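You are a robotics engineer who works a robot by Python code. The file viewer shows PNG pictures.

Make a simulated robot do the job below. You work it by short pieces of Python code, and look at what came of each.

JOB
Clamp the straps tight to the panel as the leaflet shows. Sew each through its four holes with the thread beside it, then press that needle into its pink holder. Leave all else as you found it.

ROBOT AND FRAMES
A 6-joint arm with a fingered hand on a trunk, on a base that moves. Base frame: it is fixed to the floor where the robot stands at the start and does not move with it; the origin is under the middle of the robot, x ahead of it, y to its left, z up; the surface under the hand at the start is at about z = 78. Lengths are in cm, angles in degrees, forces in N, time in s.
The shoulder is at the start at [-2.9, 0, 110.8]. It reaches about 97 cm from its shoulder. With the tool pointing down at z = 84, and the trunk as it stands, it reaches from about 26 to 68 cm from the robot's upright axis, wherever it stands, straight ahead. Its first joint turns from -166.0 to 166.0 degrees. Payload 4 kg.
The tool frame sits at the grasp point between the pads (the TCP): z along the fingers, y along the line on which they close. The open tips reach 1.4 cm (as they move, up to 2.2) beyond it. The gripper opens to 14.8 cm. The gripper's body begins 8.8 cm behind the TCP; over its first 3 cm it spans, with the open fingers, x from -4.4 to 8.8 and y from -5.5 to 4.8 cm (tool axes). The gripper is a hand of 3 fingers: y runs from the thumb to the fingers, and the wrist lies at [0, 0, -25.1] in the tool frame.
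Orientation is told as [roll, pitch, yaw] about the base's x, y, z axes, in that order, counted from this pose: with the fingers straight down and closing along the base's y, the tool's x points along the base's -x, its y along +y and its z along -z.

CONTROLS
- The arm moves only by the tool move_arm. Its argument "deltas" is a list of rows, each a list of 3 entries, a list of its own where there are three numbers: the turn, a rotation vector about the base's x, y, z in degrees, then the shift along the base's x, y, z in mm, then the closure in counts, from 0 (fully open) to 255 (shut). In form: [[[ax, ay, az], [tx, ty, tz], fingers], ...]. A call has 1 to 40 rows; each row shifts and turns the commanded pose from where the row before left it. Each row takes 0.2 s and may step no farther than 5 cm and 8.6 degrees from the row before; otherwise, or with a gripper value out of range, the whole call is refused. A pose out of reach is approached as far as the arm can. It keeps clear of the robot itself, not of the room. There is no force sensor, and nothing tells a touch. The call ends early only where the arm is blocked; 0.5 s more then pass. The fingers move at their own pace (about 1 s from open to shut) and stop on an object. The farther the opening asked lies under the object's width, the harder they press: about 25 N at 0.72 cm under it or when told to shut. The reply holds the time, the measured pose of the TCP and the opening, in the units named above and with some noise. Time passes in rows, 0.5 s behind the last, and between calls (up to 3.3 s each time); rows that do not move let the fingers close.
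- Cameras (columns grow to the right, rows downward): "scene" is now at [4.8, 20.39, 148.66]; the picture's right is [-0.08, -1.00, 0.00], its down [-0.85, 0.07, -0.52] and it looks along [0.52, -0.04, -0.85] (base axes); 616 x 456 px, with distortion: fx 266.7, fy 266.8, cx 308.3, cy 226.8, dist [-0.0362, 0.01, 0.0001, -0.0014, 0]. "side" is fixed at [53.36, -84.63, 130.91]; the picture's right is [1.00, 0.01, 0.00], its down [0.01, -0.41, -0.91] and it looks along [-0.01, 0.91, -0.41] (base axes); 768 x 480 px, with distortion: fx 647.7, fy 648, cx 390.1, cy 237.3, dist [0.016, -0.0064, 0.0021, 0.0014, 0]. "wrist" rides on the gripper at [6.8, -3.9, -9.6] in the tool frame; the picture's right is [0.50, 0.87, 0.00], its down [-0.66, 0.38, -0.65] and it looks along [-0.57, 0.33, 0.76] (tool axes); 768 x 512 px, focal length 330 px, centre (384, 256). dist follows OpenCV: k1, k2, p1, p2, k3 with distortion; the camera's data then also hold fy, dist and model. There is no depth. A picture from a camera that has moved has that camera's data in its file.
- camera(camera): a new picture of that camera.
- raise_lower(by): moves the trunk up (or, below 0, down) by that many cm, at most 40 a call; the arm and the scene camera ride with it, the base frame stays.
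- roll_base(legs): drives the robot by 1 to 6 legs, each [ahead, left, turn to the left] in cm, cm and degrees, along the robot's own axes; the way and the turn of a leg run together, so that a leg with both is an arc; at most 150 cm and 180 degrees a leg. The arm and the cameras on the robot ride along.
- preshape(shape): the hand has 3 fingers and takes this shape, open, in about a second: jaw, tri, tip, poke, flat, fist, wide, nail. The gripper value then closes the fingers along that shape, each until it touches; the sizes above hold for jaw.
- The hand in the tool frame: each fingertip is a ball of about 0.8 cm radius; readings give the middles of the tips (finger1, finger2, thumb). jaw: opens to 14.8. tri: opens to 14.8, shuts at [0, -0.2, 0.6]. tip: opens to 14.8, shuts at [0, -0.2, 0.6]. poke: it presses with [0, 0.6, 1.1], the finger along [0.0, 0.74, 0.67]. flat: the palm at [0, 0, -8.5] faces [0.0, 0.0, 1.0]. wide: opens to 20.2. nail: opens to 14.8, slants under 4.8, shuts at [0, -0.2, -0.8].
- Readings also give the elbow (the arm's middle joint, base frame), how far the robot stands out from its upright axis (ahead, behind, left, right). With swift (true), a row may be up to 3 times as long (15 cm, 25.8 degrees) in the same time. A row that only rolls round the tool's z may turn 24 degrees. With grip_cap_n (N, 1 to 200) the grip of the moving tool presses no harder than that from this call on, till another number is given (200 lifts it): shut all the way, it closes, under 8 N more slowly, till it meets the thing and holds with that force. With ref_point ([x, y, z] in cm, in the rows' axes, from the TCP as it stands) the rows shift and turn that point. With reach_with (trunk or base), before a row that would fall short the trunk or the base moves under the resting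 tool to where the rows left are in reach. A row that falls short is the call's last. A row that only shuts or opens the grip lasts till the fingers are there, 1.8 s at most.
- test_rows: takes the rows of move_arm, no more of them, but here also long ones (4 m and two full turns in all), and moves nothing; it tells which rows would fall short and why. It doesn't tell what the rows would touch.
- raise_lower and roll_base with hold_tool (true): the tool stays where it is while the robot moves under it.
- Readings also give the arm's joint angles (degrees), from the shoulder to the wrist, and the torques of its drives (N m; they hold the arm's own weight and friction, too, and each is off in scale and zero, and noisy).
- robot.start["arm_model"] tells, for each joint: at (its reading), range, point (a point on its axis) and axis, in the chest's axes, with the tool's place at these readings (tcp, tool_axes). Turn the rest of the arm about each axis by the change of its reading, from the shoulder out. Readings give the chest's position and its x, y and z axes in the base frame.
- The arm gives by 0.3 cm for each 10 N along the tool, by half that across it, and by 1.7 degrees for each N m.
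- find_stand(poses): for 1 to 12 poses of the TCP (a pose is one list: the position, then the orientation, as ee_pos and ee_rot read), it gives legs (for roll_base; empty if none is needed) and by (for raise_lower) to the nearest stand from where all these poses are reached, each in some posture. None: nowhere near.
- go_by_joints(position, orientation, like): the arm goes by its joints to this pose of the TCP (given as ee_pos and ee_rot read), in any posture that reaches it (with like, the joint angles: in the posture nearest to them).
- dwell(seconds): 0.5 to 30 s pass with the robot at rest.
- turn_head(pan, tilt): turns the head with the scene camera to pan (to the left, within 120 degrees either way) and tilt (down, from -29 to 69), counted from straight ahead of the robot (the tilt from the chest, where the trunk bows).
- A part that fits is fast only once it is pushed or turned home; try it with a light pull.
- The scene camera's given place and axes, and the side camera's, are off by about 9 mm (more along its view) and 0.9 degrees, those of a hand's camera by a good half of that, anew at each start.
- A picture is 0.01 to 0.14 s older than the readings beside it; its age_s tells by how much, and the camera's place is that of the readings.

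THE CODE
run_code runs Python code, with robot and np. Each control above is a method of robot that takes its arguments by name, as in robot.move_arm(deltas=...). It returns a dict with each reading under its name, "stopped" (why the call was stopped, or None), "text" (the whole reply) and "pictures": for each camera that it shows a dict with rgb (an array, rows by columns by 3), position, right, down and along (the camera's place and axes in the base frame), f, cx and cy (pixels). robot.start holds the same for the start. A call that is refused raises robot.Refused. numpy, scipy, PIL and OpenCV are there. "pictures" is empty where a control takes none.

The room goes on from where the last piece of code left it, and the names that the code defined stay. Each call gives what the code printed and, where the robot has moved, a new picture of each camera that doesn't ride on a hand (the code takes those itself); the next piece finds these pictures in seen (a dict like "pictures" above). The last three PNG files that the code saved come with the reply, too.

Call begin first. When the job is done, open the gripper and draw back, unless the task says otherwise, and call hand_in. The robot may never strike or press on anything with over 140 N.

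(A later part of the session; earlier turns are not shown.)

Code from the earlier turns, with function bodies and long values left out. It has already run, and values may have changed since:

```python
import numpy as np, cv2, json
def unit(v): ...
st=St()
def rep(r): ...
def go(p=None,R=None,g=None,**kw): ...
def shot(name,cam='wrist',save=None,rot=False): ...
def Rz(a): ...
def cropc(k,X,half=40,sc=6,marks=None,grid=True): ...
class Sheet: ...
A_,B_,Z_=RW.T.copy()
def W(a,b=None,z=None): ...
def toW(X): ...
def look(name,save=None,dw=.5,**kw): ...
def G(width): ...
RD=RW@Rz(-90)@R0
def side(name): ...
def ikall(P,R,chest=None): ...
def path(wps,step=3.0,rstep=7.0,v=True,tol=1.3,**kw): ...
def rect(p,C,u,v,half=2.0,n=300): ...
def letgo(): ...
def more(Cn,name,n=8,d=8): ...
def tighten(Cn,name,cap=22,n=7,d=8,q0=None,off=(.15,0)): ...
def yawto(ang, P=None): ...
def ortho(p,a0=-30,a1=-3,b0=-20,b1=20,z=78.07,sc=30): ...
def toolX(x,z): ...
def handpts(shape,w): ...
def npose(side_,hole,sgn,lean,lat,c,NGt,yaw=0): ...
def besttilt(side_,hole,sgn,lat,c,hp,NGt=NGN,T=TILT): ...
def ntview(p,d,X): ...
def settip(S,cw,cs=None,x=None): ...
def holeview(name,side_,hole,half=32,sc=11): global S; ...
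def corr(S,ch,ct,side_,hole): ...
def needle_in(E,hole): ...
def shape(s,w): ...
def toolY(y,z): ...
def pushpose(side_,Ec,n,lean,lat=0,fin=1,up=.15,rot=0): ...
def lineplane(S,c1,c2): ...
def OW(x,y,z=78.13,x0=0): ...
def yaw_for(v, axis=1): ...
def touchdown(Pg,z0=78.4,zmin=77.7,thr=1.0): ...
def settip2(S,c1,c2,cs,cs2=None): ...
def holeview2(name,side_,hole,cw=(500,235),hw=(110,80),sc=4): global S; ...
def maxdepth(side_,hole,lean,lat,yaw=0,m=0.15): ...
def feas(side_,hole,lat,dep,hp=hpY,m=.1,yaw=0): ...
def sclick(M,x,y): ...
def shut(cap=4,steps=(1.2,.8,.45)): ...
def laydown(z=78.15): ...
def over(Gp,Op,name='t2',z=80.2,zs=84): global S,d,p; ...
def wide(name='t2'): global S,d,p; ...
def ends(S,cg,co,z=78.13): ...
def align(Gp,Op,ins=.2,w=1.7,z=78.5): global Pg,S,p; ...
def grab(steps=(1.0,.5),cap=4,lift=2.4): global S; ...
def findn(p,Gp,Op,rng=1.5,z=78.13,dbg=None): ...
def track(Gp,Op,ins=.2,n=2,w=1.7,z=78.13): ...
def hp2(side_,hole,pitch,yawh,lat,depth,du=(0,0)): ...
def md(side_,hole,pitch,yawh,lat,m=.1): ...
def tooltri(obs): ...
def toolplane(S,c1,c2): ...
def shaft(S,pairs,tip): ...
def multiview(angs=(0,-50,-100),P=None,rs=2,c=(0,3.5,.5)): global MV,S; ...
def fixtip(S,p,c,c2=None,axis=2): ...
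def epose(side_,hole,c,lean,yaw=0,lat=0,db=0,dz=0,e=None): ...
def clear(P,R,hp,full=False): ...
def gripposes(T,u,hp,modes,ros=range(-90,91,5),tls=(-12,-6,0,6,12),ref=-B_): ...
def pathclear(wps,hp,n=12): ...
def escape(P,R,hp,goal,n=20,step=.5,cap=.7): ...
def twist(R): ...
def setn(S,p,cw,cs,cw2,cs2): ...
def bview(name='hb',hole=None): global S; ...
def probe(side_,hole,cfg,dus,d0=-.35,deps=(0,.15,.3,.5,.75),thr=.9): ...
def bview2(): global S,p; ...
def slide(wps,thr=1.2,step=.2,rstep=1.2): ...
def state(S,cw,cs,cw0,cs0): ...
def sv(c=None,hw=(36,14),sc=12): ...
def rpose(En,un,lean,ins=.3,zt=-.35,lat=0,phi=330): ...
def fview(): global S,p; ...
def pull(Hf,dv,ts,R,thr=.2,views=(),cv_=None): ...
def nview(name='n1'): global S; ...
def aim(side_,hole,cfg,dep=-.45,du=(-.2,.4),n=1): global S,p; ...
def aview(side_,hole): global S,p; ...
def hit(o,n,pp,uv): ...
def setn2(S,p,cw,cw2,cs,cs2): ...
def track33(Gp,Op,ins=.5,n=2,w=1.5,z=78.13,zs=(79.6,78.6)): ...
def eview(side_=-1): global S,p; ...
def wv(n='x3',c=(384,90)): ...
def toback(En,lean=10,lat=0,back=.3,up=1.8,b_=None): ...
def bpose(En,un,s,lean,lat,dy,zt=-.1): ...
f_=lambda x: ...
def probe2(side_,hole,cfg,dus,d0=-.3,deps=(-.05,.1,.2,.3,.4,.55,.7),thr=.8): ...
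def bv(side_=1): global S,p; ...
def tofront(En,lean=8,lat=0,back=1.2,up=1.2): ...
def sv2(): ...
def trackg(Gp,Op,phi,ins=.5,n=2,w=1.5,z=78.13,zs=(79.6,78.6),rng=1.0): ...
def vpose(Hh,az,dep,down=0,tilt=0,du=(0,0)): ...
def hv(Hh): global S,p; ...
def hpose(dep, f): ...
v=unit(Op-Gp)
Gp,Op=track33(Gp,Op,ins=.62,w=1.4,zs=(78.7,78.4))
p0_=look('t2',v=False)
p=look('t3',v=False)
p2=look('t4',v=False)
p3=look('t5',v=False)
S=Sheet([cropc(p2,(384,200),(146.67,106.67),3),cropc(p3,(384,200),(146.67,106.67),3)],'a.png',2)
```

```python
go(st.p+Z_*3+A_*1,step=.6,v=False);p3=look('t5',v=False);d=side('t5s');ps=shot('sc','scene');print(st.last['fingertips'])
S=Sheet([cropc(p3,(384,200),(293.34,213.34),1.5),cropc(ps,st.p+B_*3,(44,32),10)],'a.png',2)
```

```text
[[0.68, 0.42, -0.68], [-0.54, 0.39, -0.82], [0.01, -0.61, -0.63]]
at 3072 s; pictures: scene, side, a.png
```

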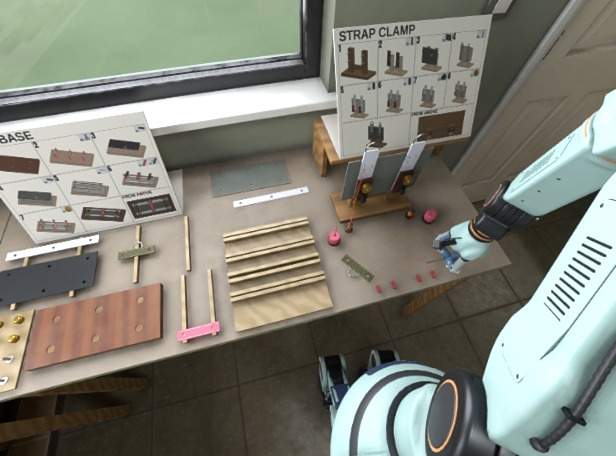

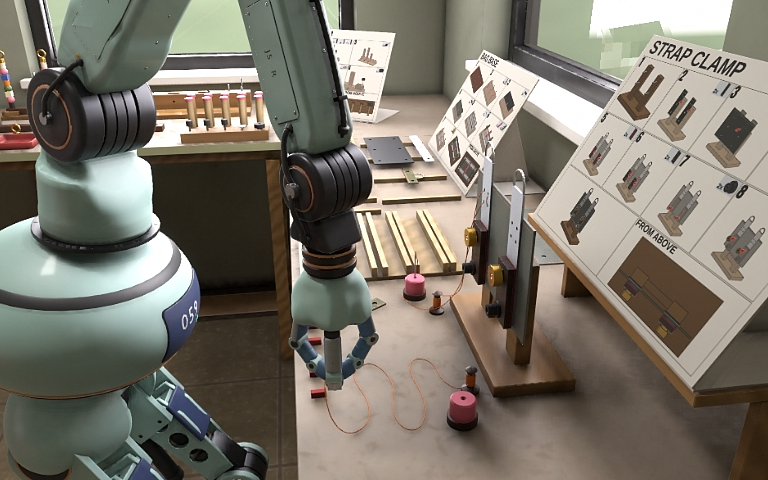

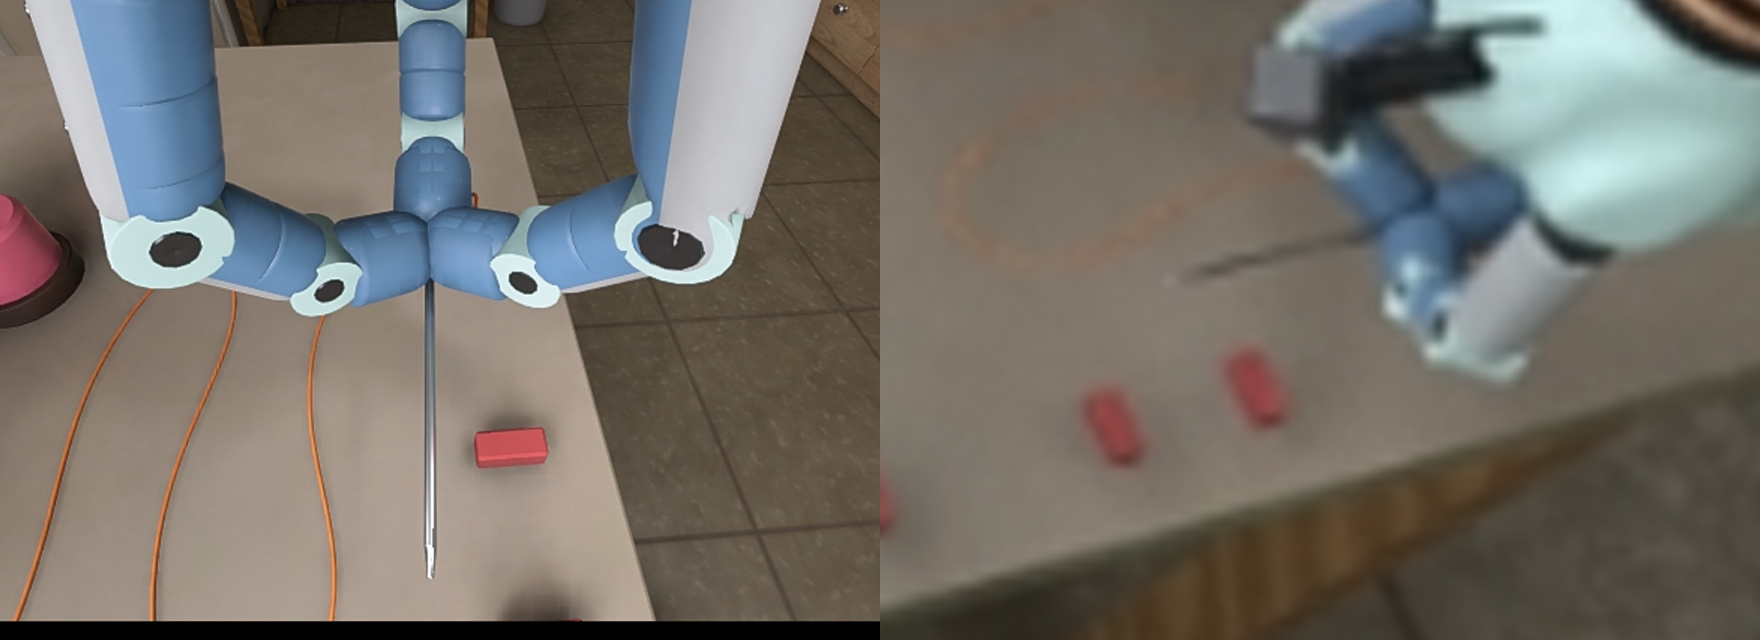

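```python
path([(W(-18,-8,84),Rz(-10)@RD),(W(-14,-3,83.5),Rz(30)@RD),(W(-11.5,0,82),Rz(60)@RD)],step=1.2,rstep=5)
go(W(-12,0,78.25),step=.5,v=False);p2=look('t4',v=False)
for w in (.4,1.0,1.5): go(g=G(w),v=False)
p3=look('t4',v=False)
go(st.p+Z_*5-A_*1,step=1,v=False);p=look('t5',v=False)
S=Sheet([cropc(p2,(384,200),(293.34,213.34),1.5),cropc(p,(384,200),(293.34,213.34),1.5)],'a.png',2)
```

```text
t3076 pos [56.14 -6.76 82.13] rot [  0.2  -0.1 -20.9] err [-0.11 -0.31  0.13] [ 0.15 -0.16 -0.45] w 0.0 q [8.9, 30.6, 0.0, 118.0, 3.9, 22.9, -81.6]
at 3085 s; pictures: scene, side, a.png
```

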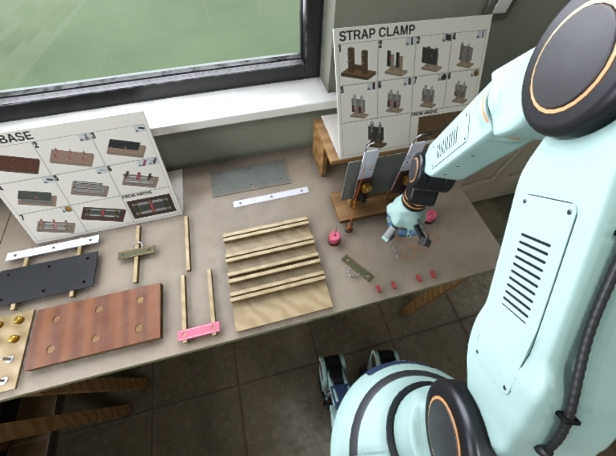

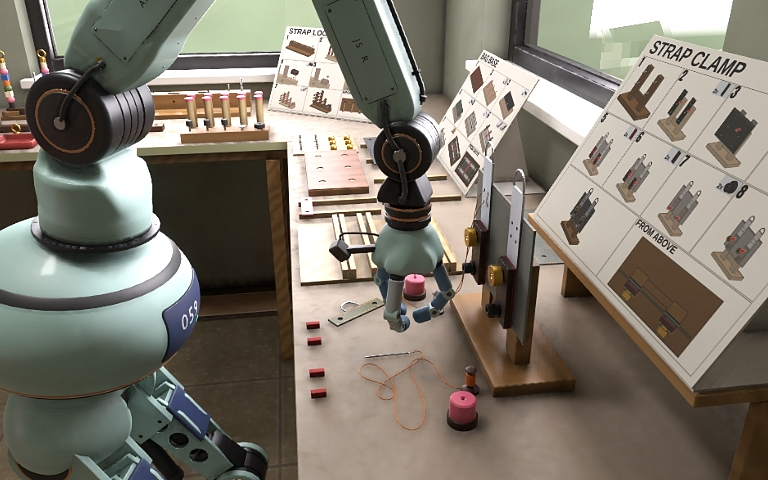

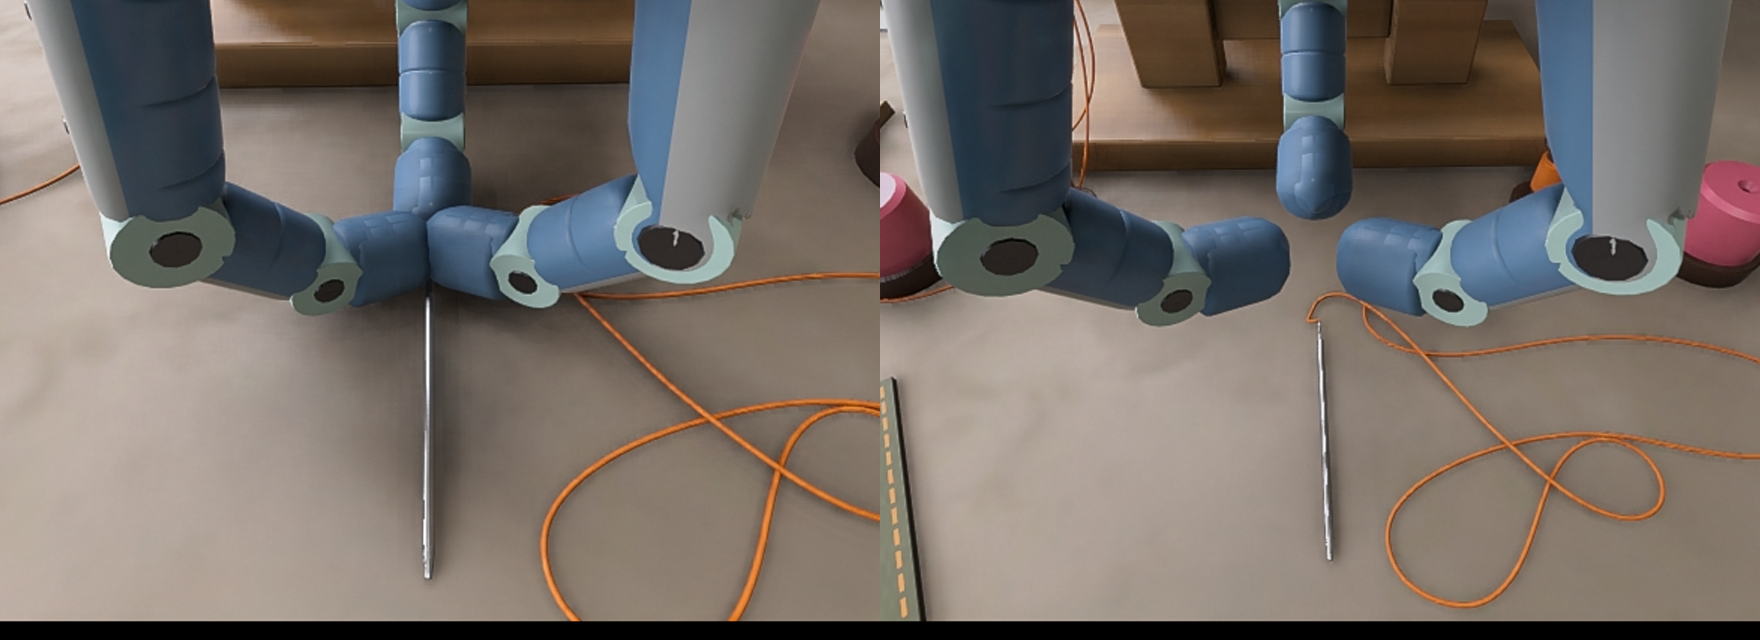

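```python
Gp,Op=ends(S,(1330,560),(1318,322));v=unit(Op-Gp);yw=yaw_for(v)-120;print(yw,ikall(Gp,Rz(yw)@RD))
go(W(-16,0,86),v=False);yawto(yw,np.r_[(Gp+v*.5)[:2],82]);rep(st.last)
p=look('t3');S=Sheet([cropc(p,(384,200),(220,160),4,marks=[Gp,Op])],'a.png')
```

```text
grip end [-19.17  -0.6   78.13] other [-12.09  -0.36  78.13] len 7.08
-118.07053710900406 [array([ 12.71,  32.25,   0.  , 130.08,  11.25,   9.58,  84.67]), array([  12.71,   32.25,    0.  ,  130.08, -168.78,   -9.59,  -95.29])]
t3096 pos [49.03 -8.76 82.14] rot [  0.4  -0.2 161.1] err [-0.25 -0.54  0.14] [-0.31  0.32 -0.38] w 1.48 q [13.2, 26.2, 0.0, 130.3, 5.9, 15.5, 90.1] 
loc n 0 corr [0. 0. 0. 0. 0. 0.] tool W [-18.86  -0.92  82.09] vs cmd [-0.19 -0.34  0.09] [-0.24  0.22 -0.24]
at 3096 s; pictures: scene, side, a.png
```

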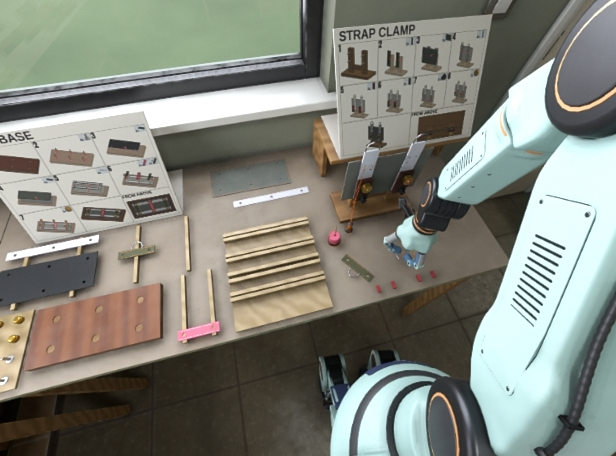

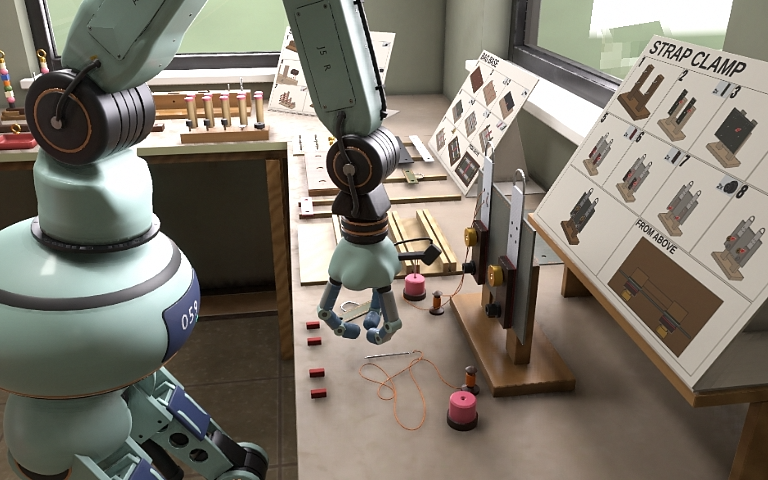

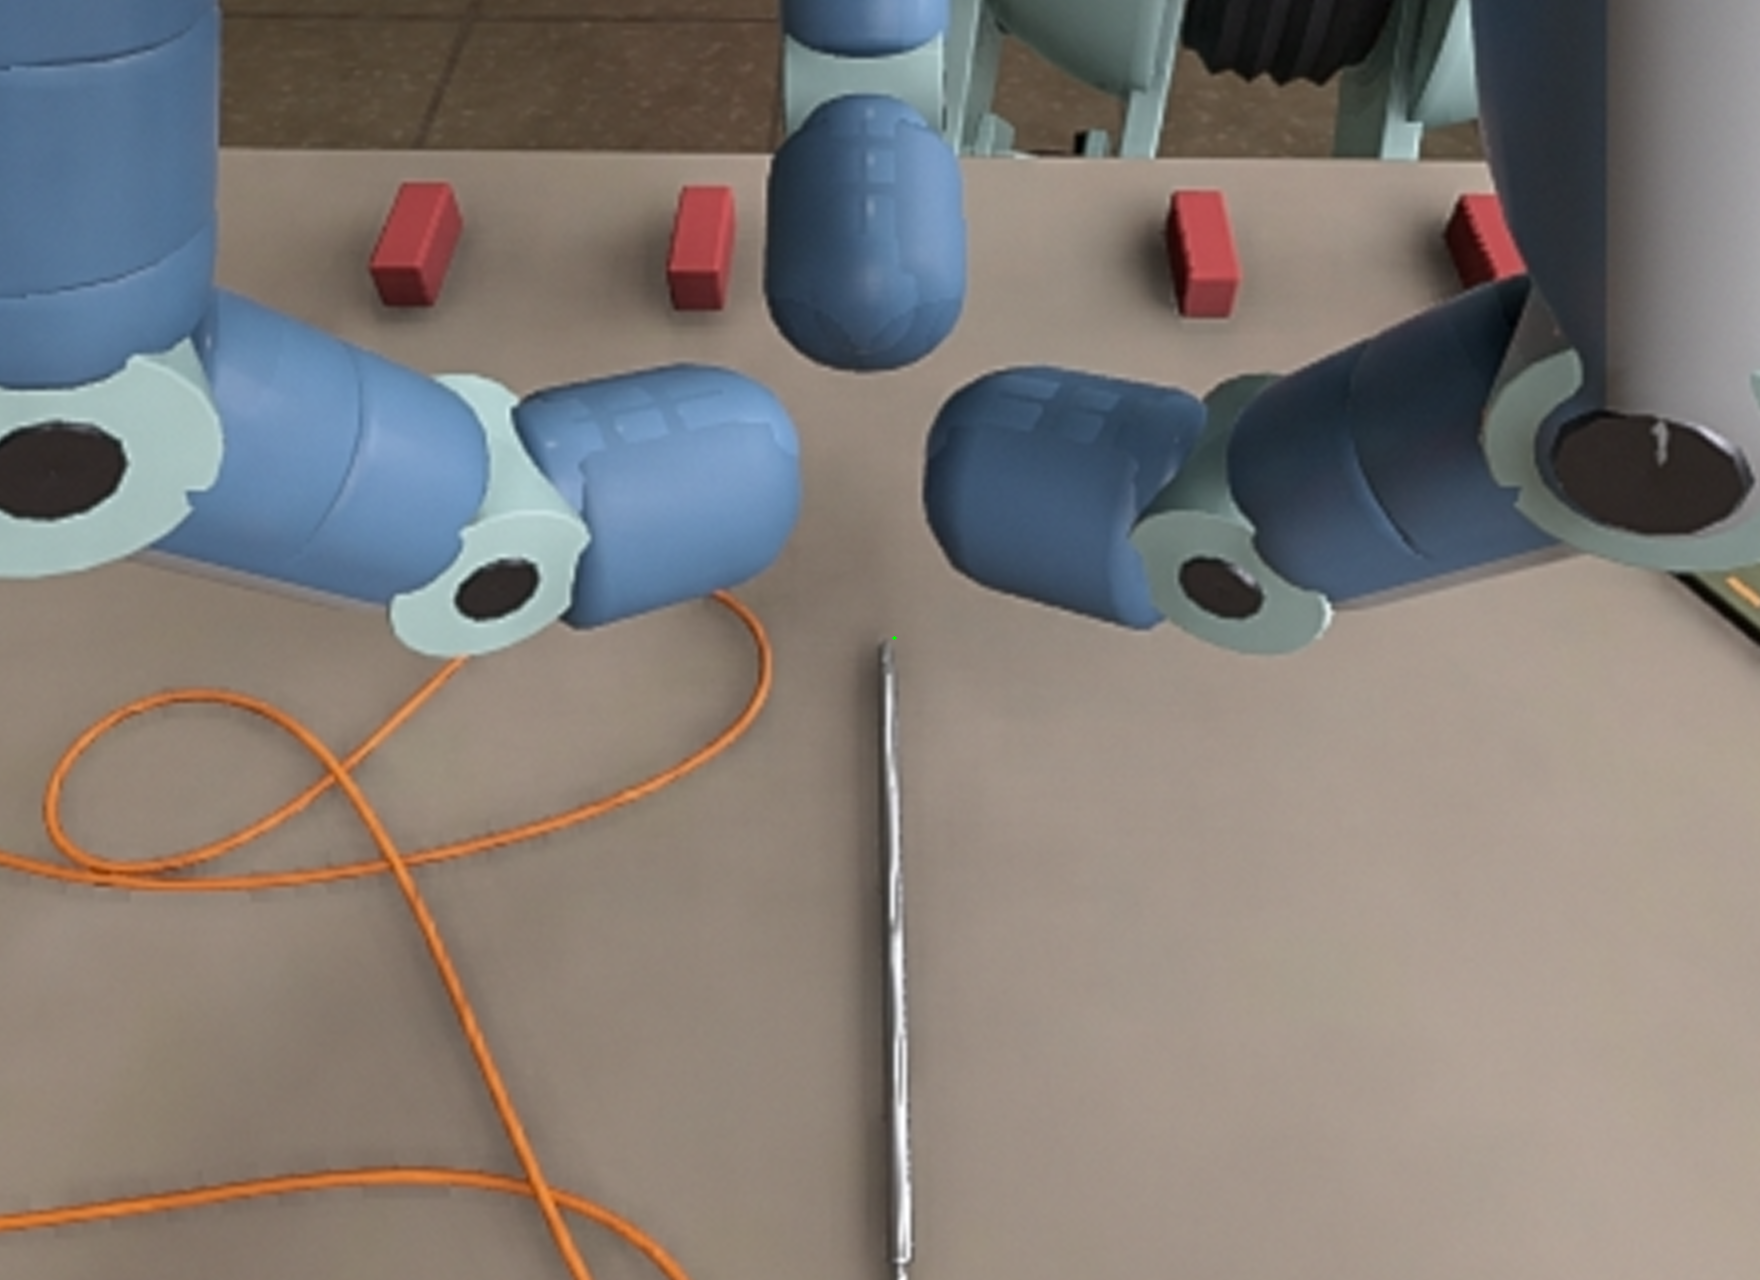

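```python
Gp,Op=ends(S,(886,640),(902,1262));v=unit(Op-Gp);Op=Gp+v*7.15
Gp,Op=track33(Gp,Op,ins=.55,w=1.1);print(toW(Gp),toW(Op))
touchdown(st.p,z0=78.2,zmin=77.4);p=look('t3',v=False);print(toW(p['TP']))
S=Sheet([cropc(p,(384,200),(146.67,106.67),3)],'a.png')
```

```text
grip end [-19.13  -0.7   78.13] other [-12.73  -0.4   78.13] len 6.4
findn score 39 dt -0.17 -0.07
findn score 34 dt 0.17 -0.07
[-19.13  -0.7   78.13] [-11.99  -0.5   78.13]
down at 77.55 77.83 [ 0.78  2.08  0.19  0.83 -0.01 -0.16 -0.08] [[1.28, 0.8, -0.78], [-1.14, 0.68, -0.76], [0.01, -1.27, -0.79]]
[-18.51  -0.7   77.82]
at 3114 s; pictures: scene, side, a.png
```

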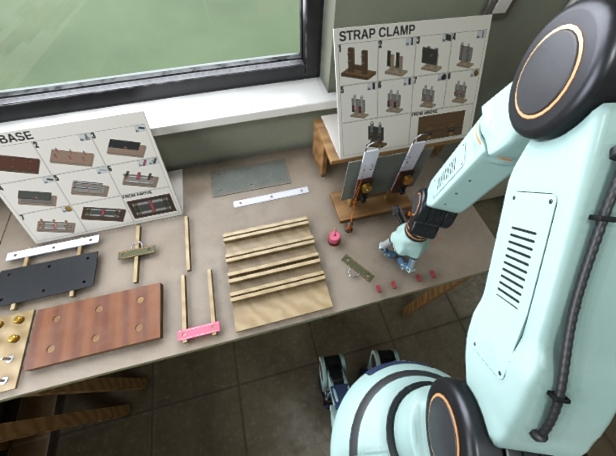

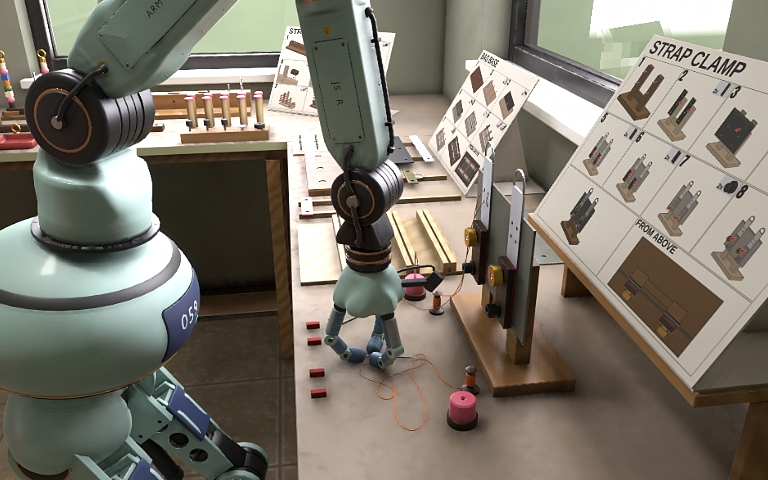

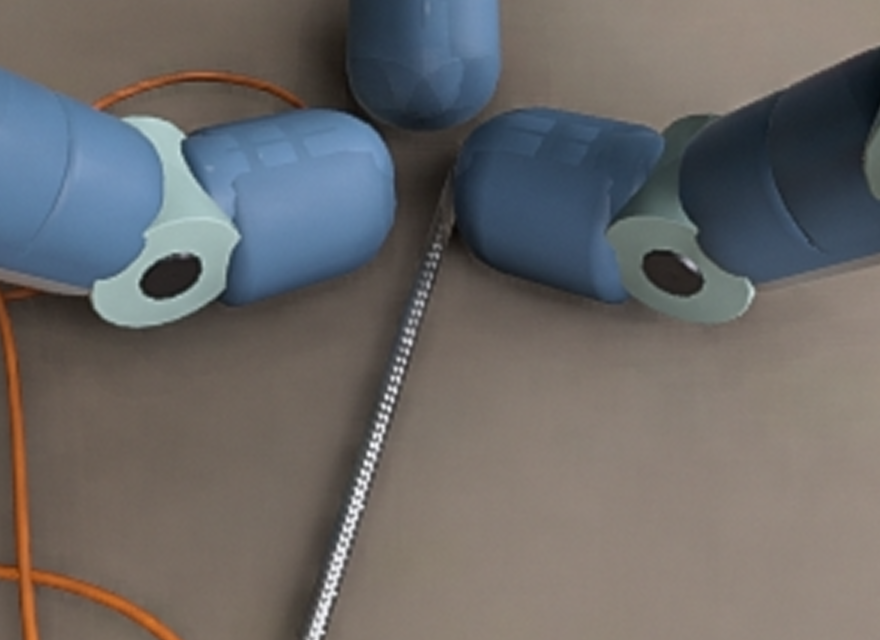

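```python
Gp,Op=ends(S,(452,170),(315,635));v=unit(Op-Gp);Op=Gp+v*7.15;print(yaw_for(v)-120,toW(Gp))
go(st.p+Z_*1.2,step=.5,v=False);p=look('t3',v=False)
S=Sheet([cropc(p,(384,200),(220,160),4,marks=[Gp,Op])],'a.png')
```

```text
grip end [-18.36  -0.36  78.13] other [-12.89  -1.53  78.13] len 5.59
-132.05201766284563 [-18.36  -0.36  78.13]
at 3119 s; pictures: scene, side, a.png
```

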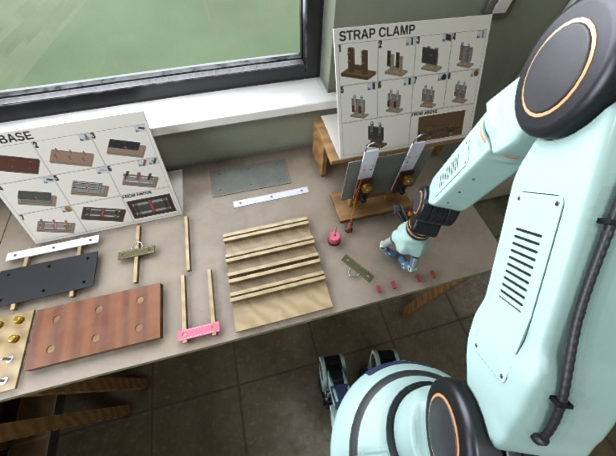

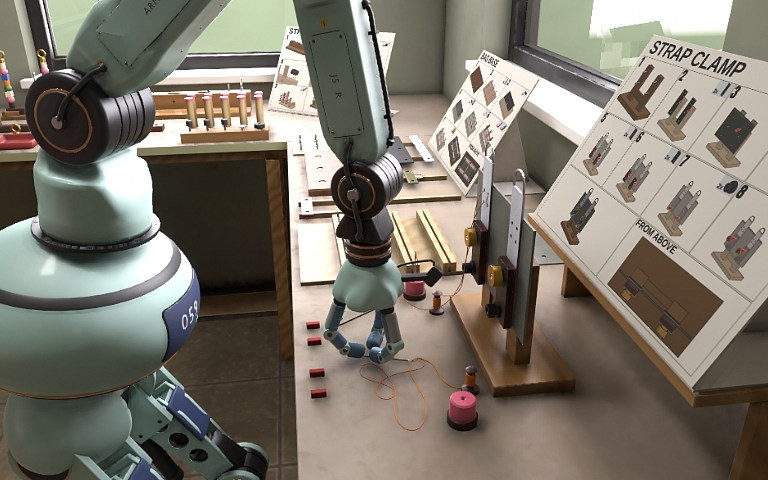

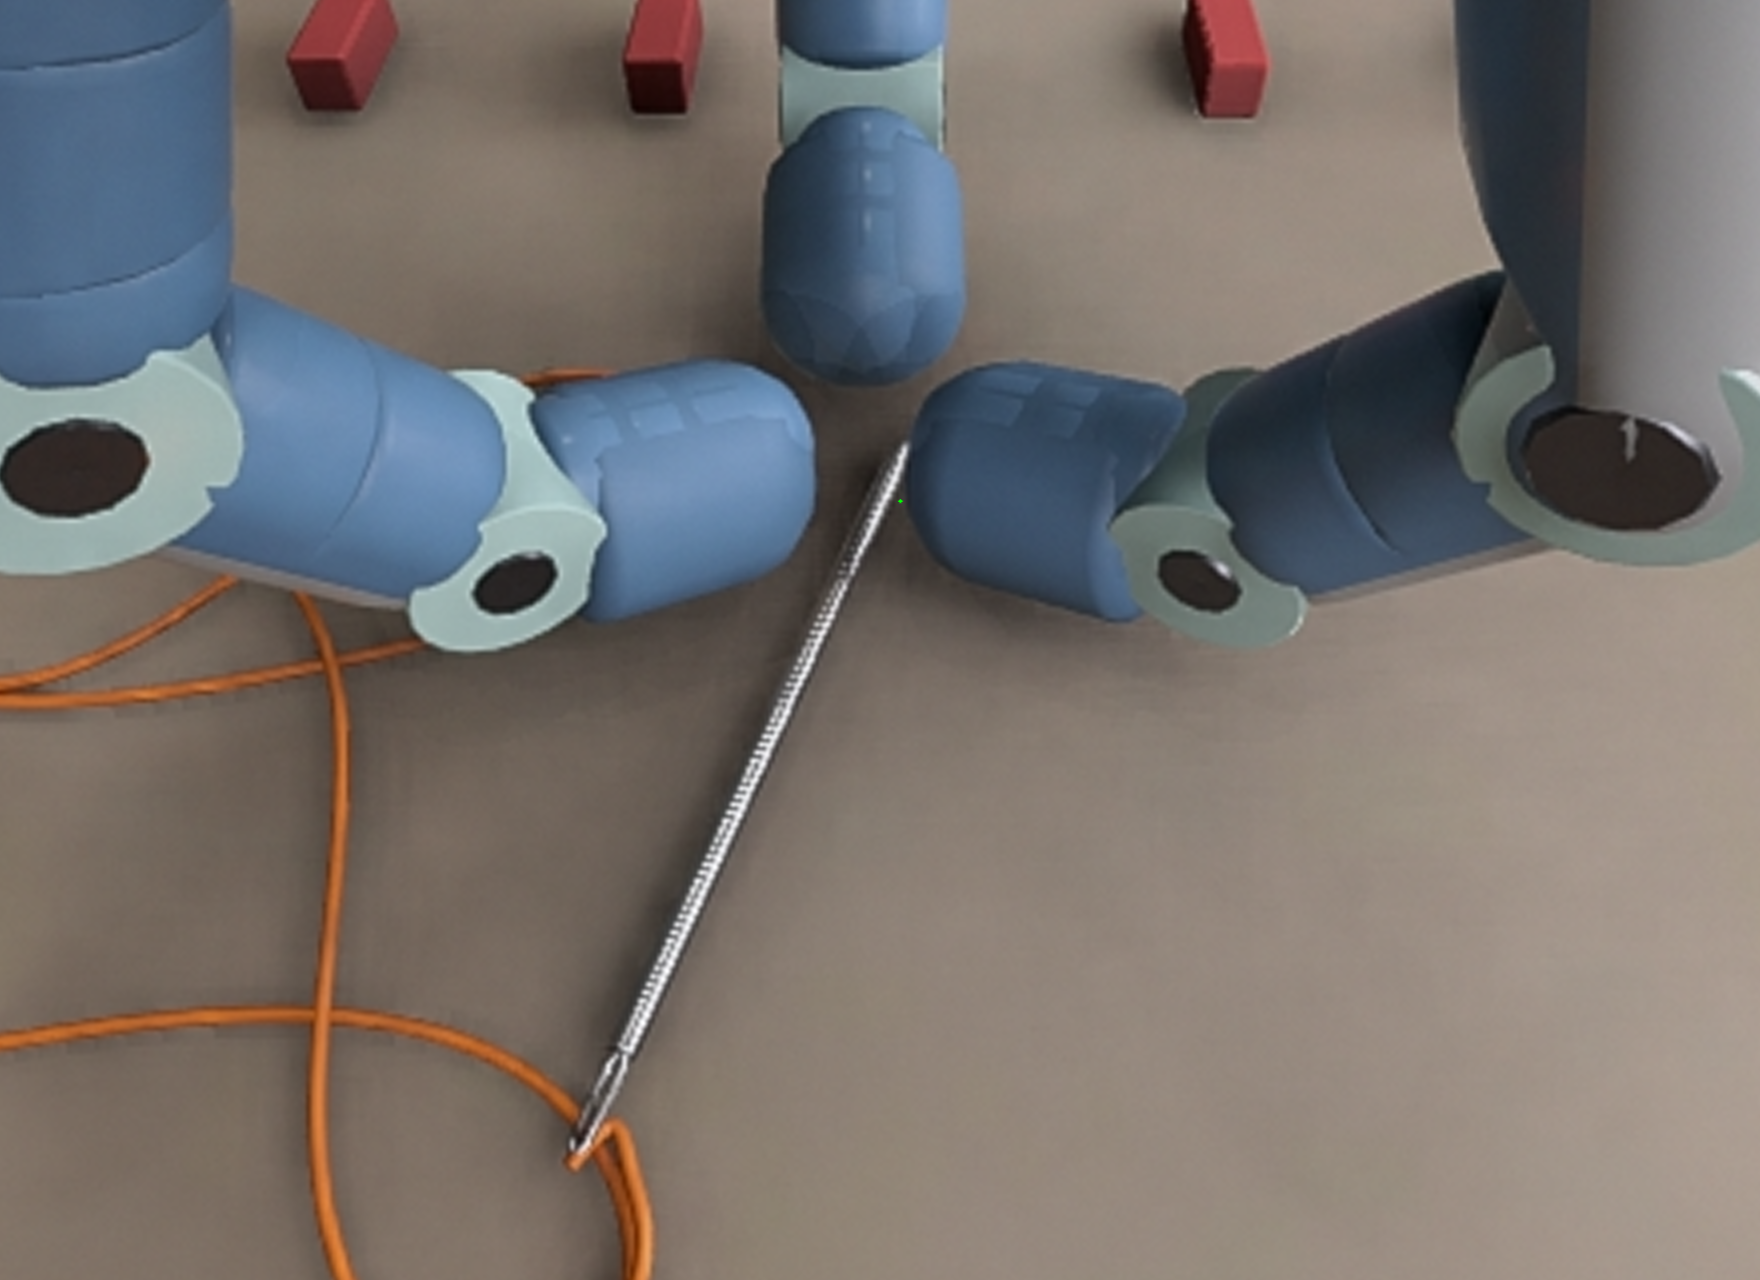

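```python
Gp,Op=ends(S,(912,432),(578,1148));v=unit(Op-Gp);Op=Gp+v*7.15
Gp,Op=track33(Gp,Op,ins=.55,w=1.1,zs=(79,78.3));print(toW(Gp),toW(Op))
go(np.r_[st.p[:2],77.6],step=.3,v=False);p=look('t3',v=False,dw=0);print(toW(p['TP']))
S=Sheet([cropc(p,(384,200),(146.67,106.67),3)],'a.png')
```

```text
grip end [-19.26  -0.25  78.13] other [-12.52  -2.6   78.13] len 7.13
findn score 27 dt 0.33 -0.00
findn score 32 dt 0.13 -0.27
[-19.1    0.19  78.13] [-12.63  -2.84  78.13]
[-18.55   0.07  77.88]
at 3127 s; pictures: scene, side, a.png
```

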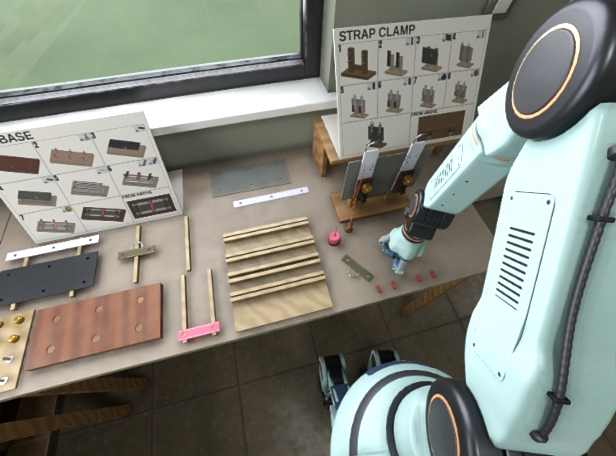

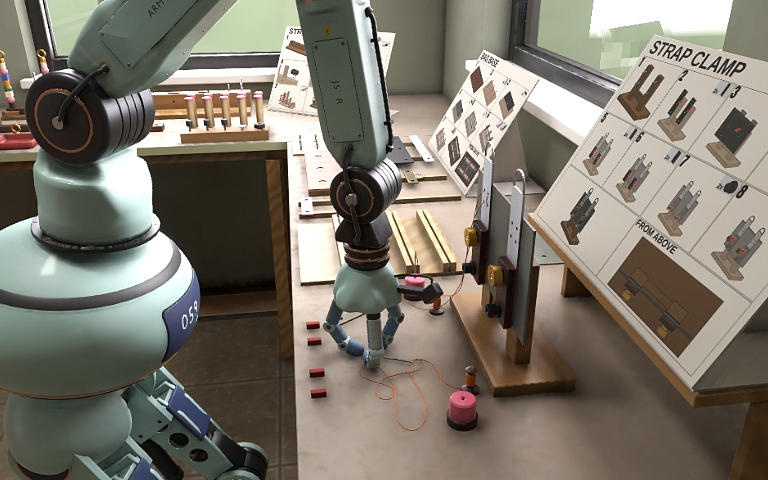

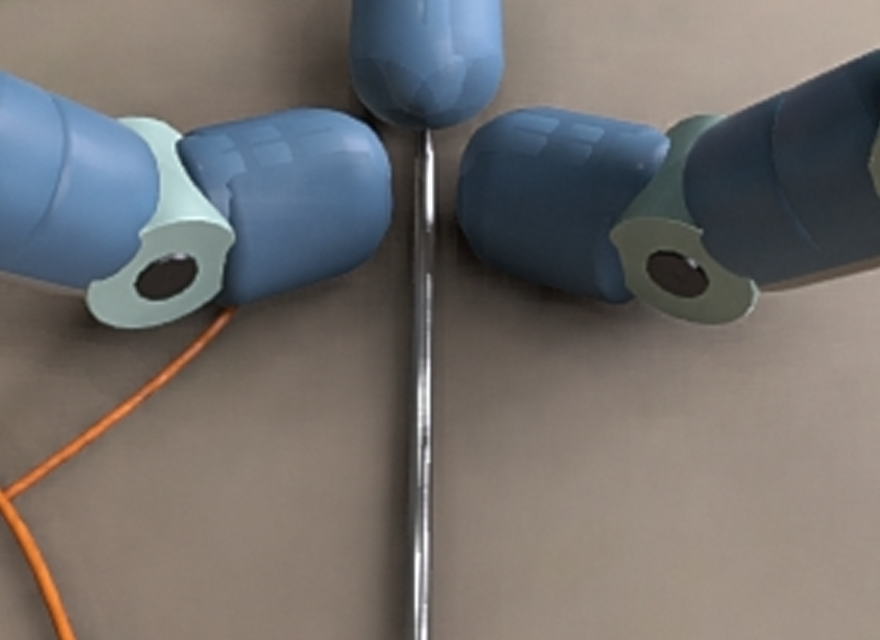

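```python
shut(5,());p2=look('t4',v=False,dw=0)
go(st.p+Z_*3,step=.6,v=False);p3=look('t5',v=False);d=side('t5s');print(st.last['fingertips'])
S=Sheet([cropc(p2,(384,200),(293.34,213.34),1.5),cropc(p3,(384,200),(293.34,213.34),1.5),cropc(d,st.p+A_*3,(55,40),8)],'a.png',2)
```

```text
0.0 [[0.66, 0.41, -0.65], [-0.69, 0.49, -0.72], [0.04, -0.68, -0.69]]
[[0.72, 0.37, -0.82], [-0.69, 0.49, -0.72], [-0.08, -0.81, -0.8]]
at 3134 s; pictures: scene, side, a.png
```

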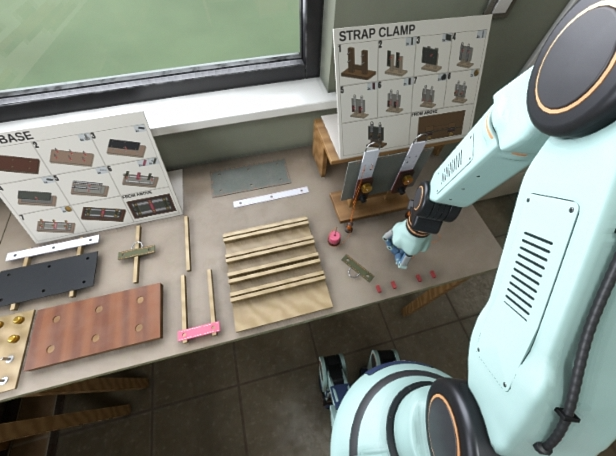

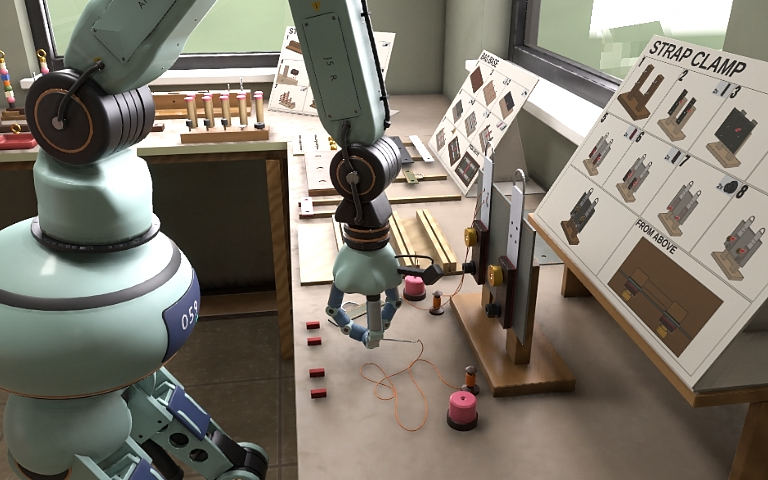

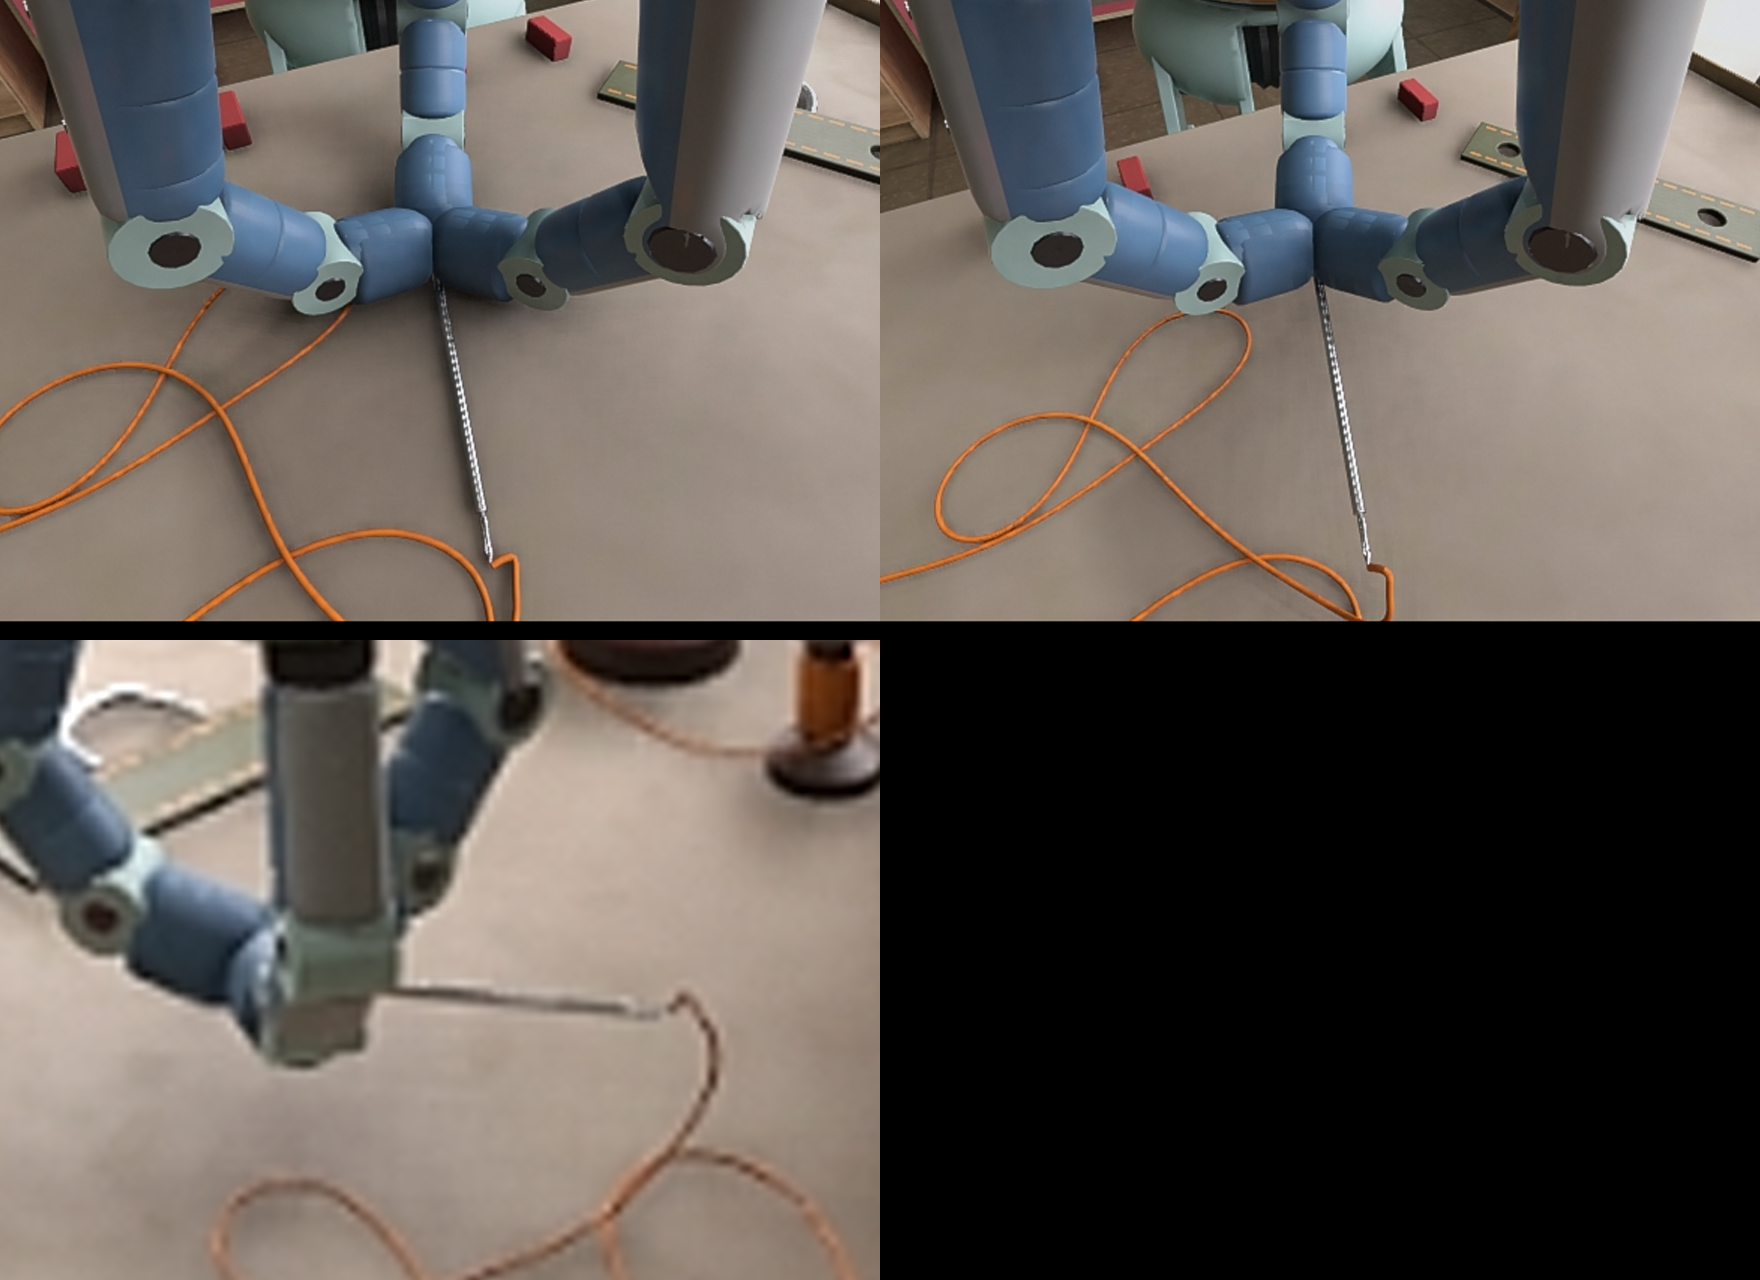

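```python
go(W(-17,-3,90),Rz(-130)@RD,step=1.2,v=False);d1=side('s1')
go(W(-14,-6,98),Rz(-112)@RD,step=1.2,v=False);d2=side('s2')
p=look('n1');d=side('n1s')
X=W(-10,-6,88)
Sheet([cropc(d1,X,(110,100),4),cropc(d2,X,(110,100),4)],'b.png')
S=Sheet([cropc(p,(384,110),(146.67,106.67),3),cropc(d,st.p+A_*5,(27.5,20),16)],'a.png')
```

```text
loc n 0 corr [0. 0. 0. 0. 0. 0.] tool W [-14.06  -6.3   98.12] vs cmd [-0.06 -0.3   0.12] [-0.11  0.14 -0.46]
at 3139 s; pictures: scene, side, b.png, a.png
```

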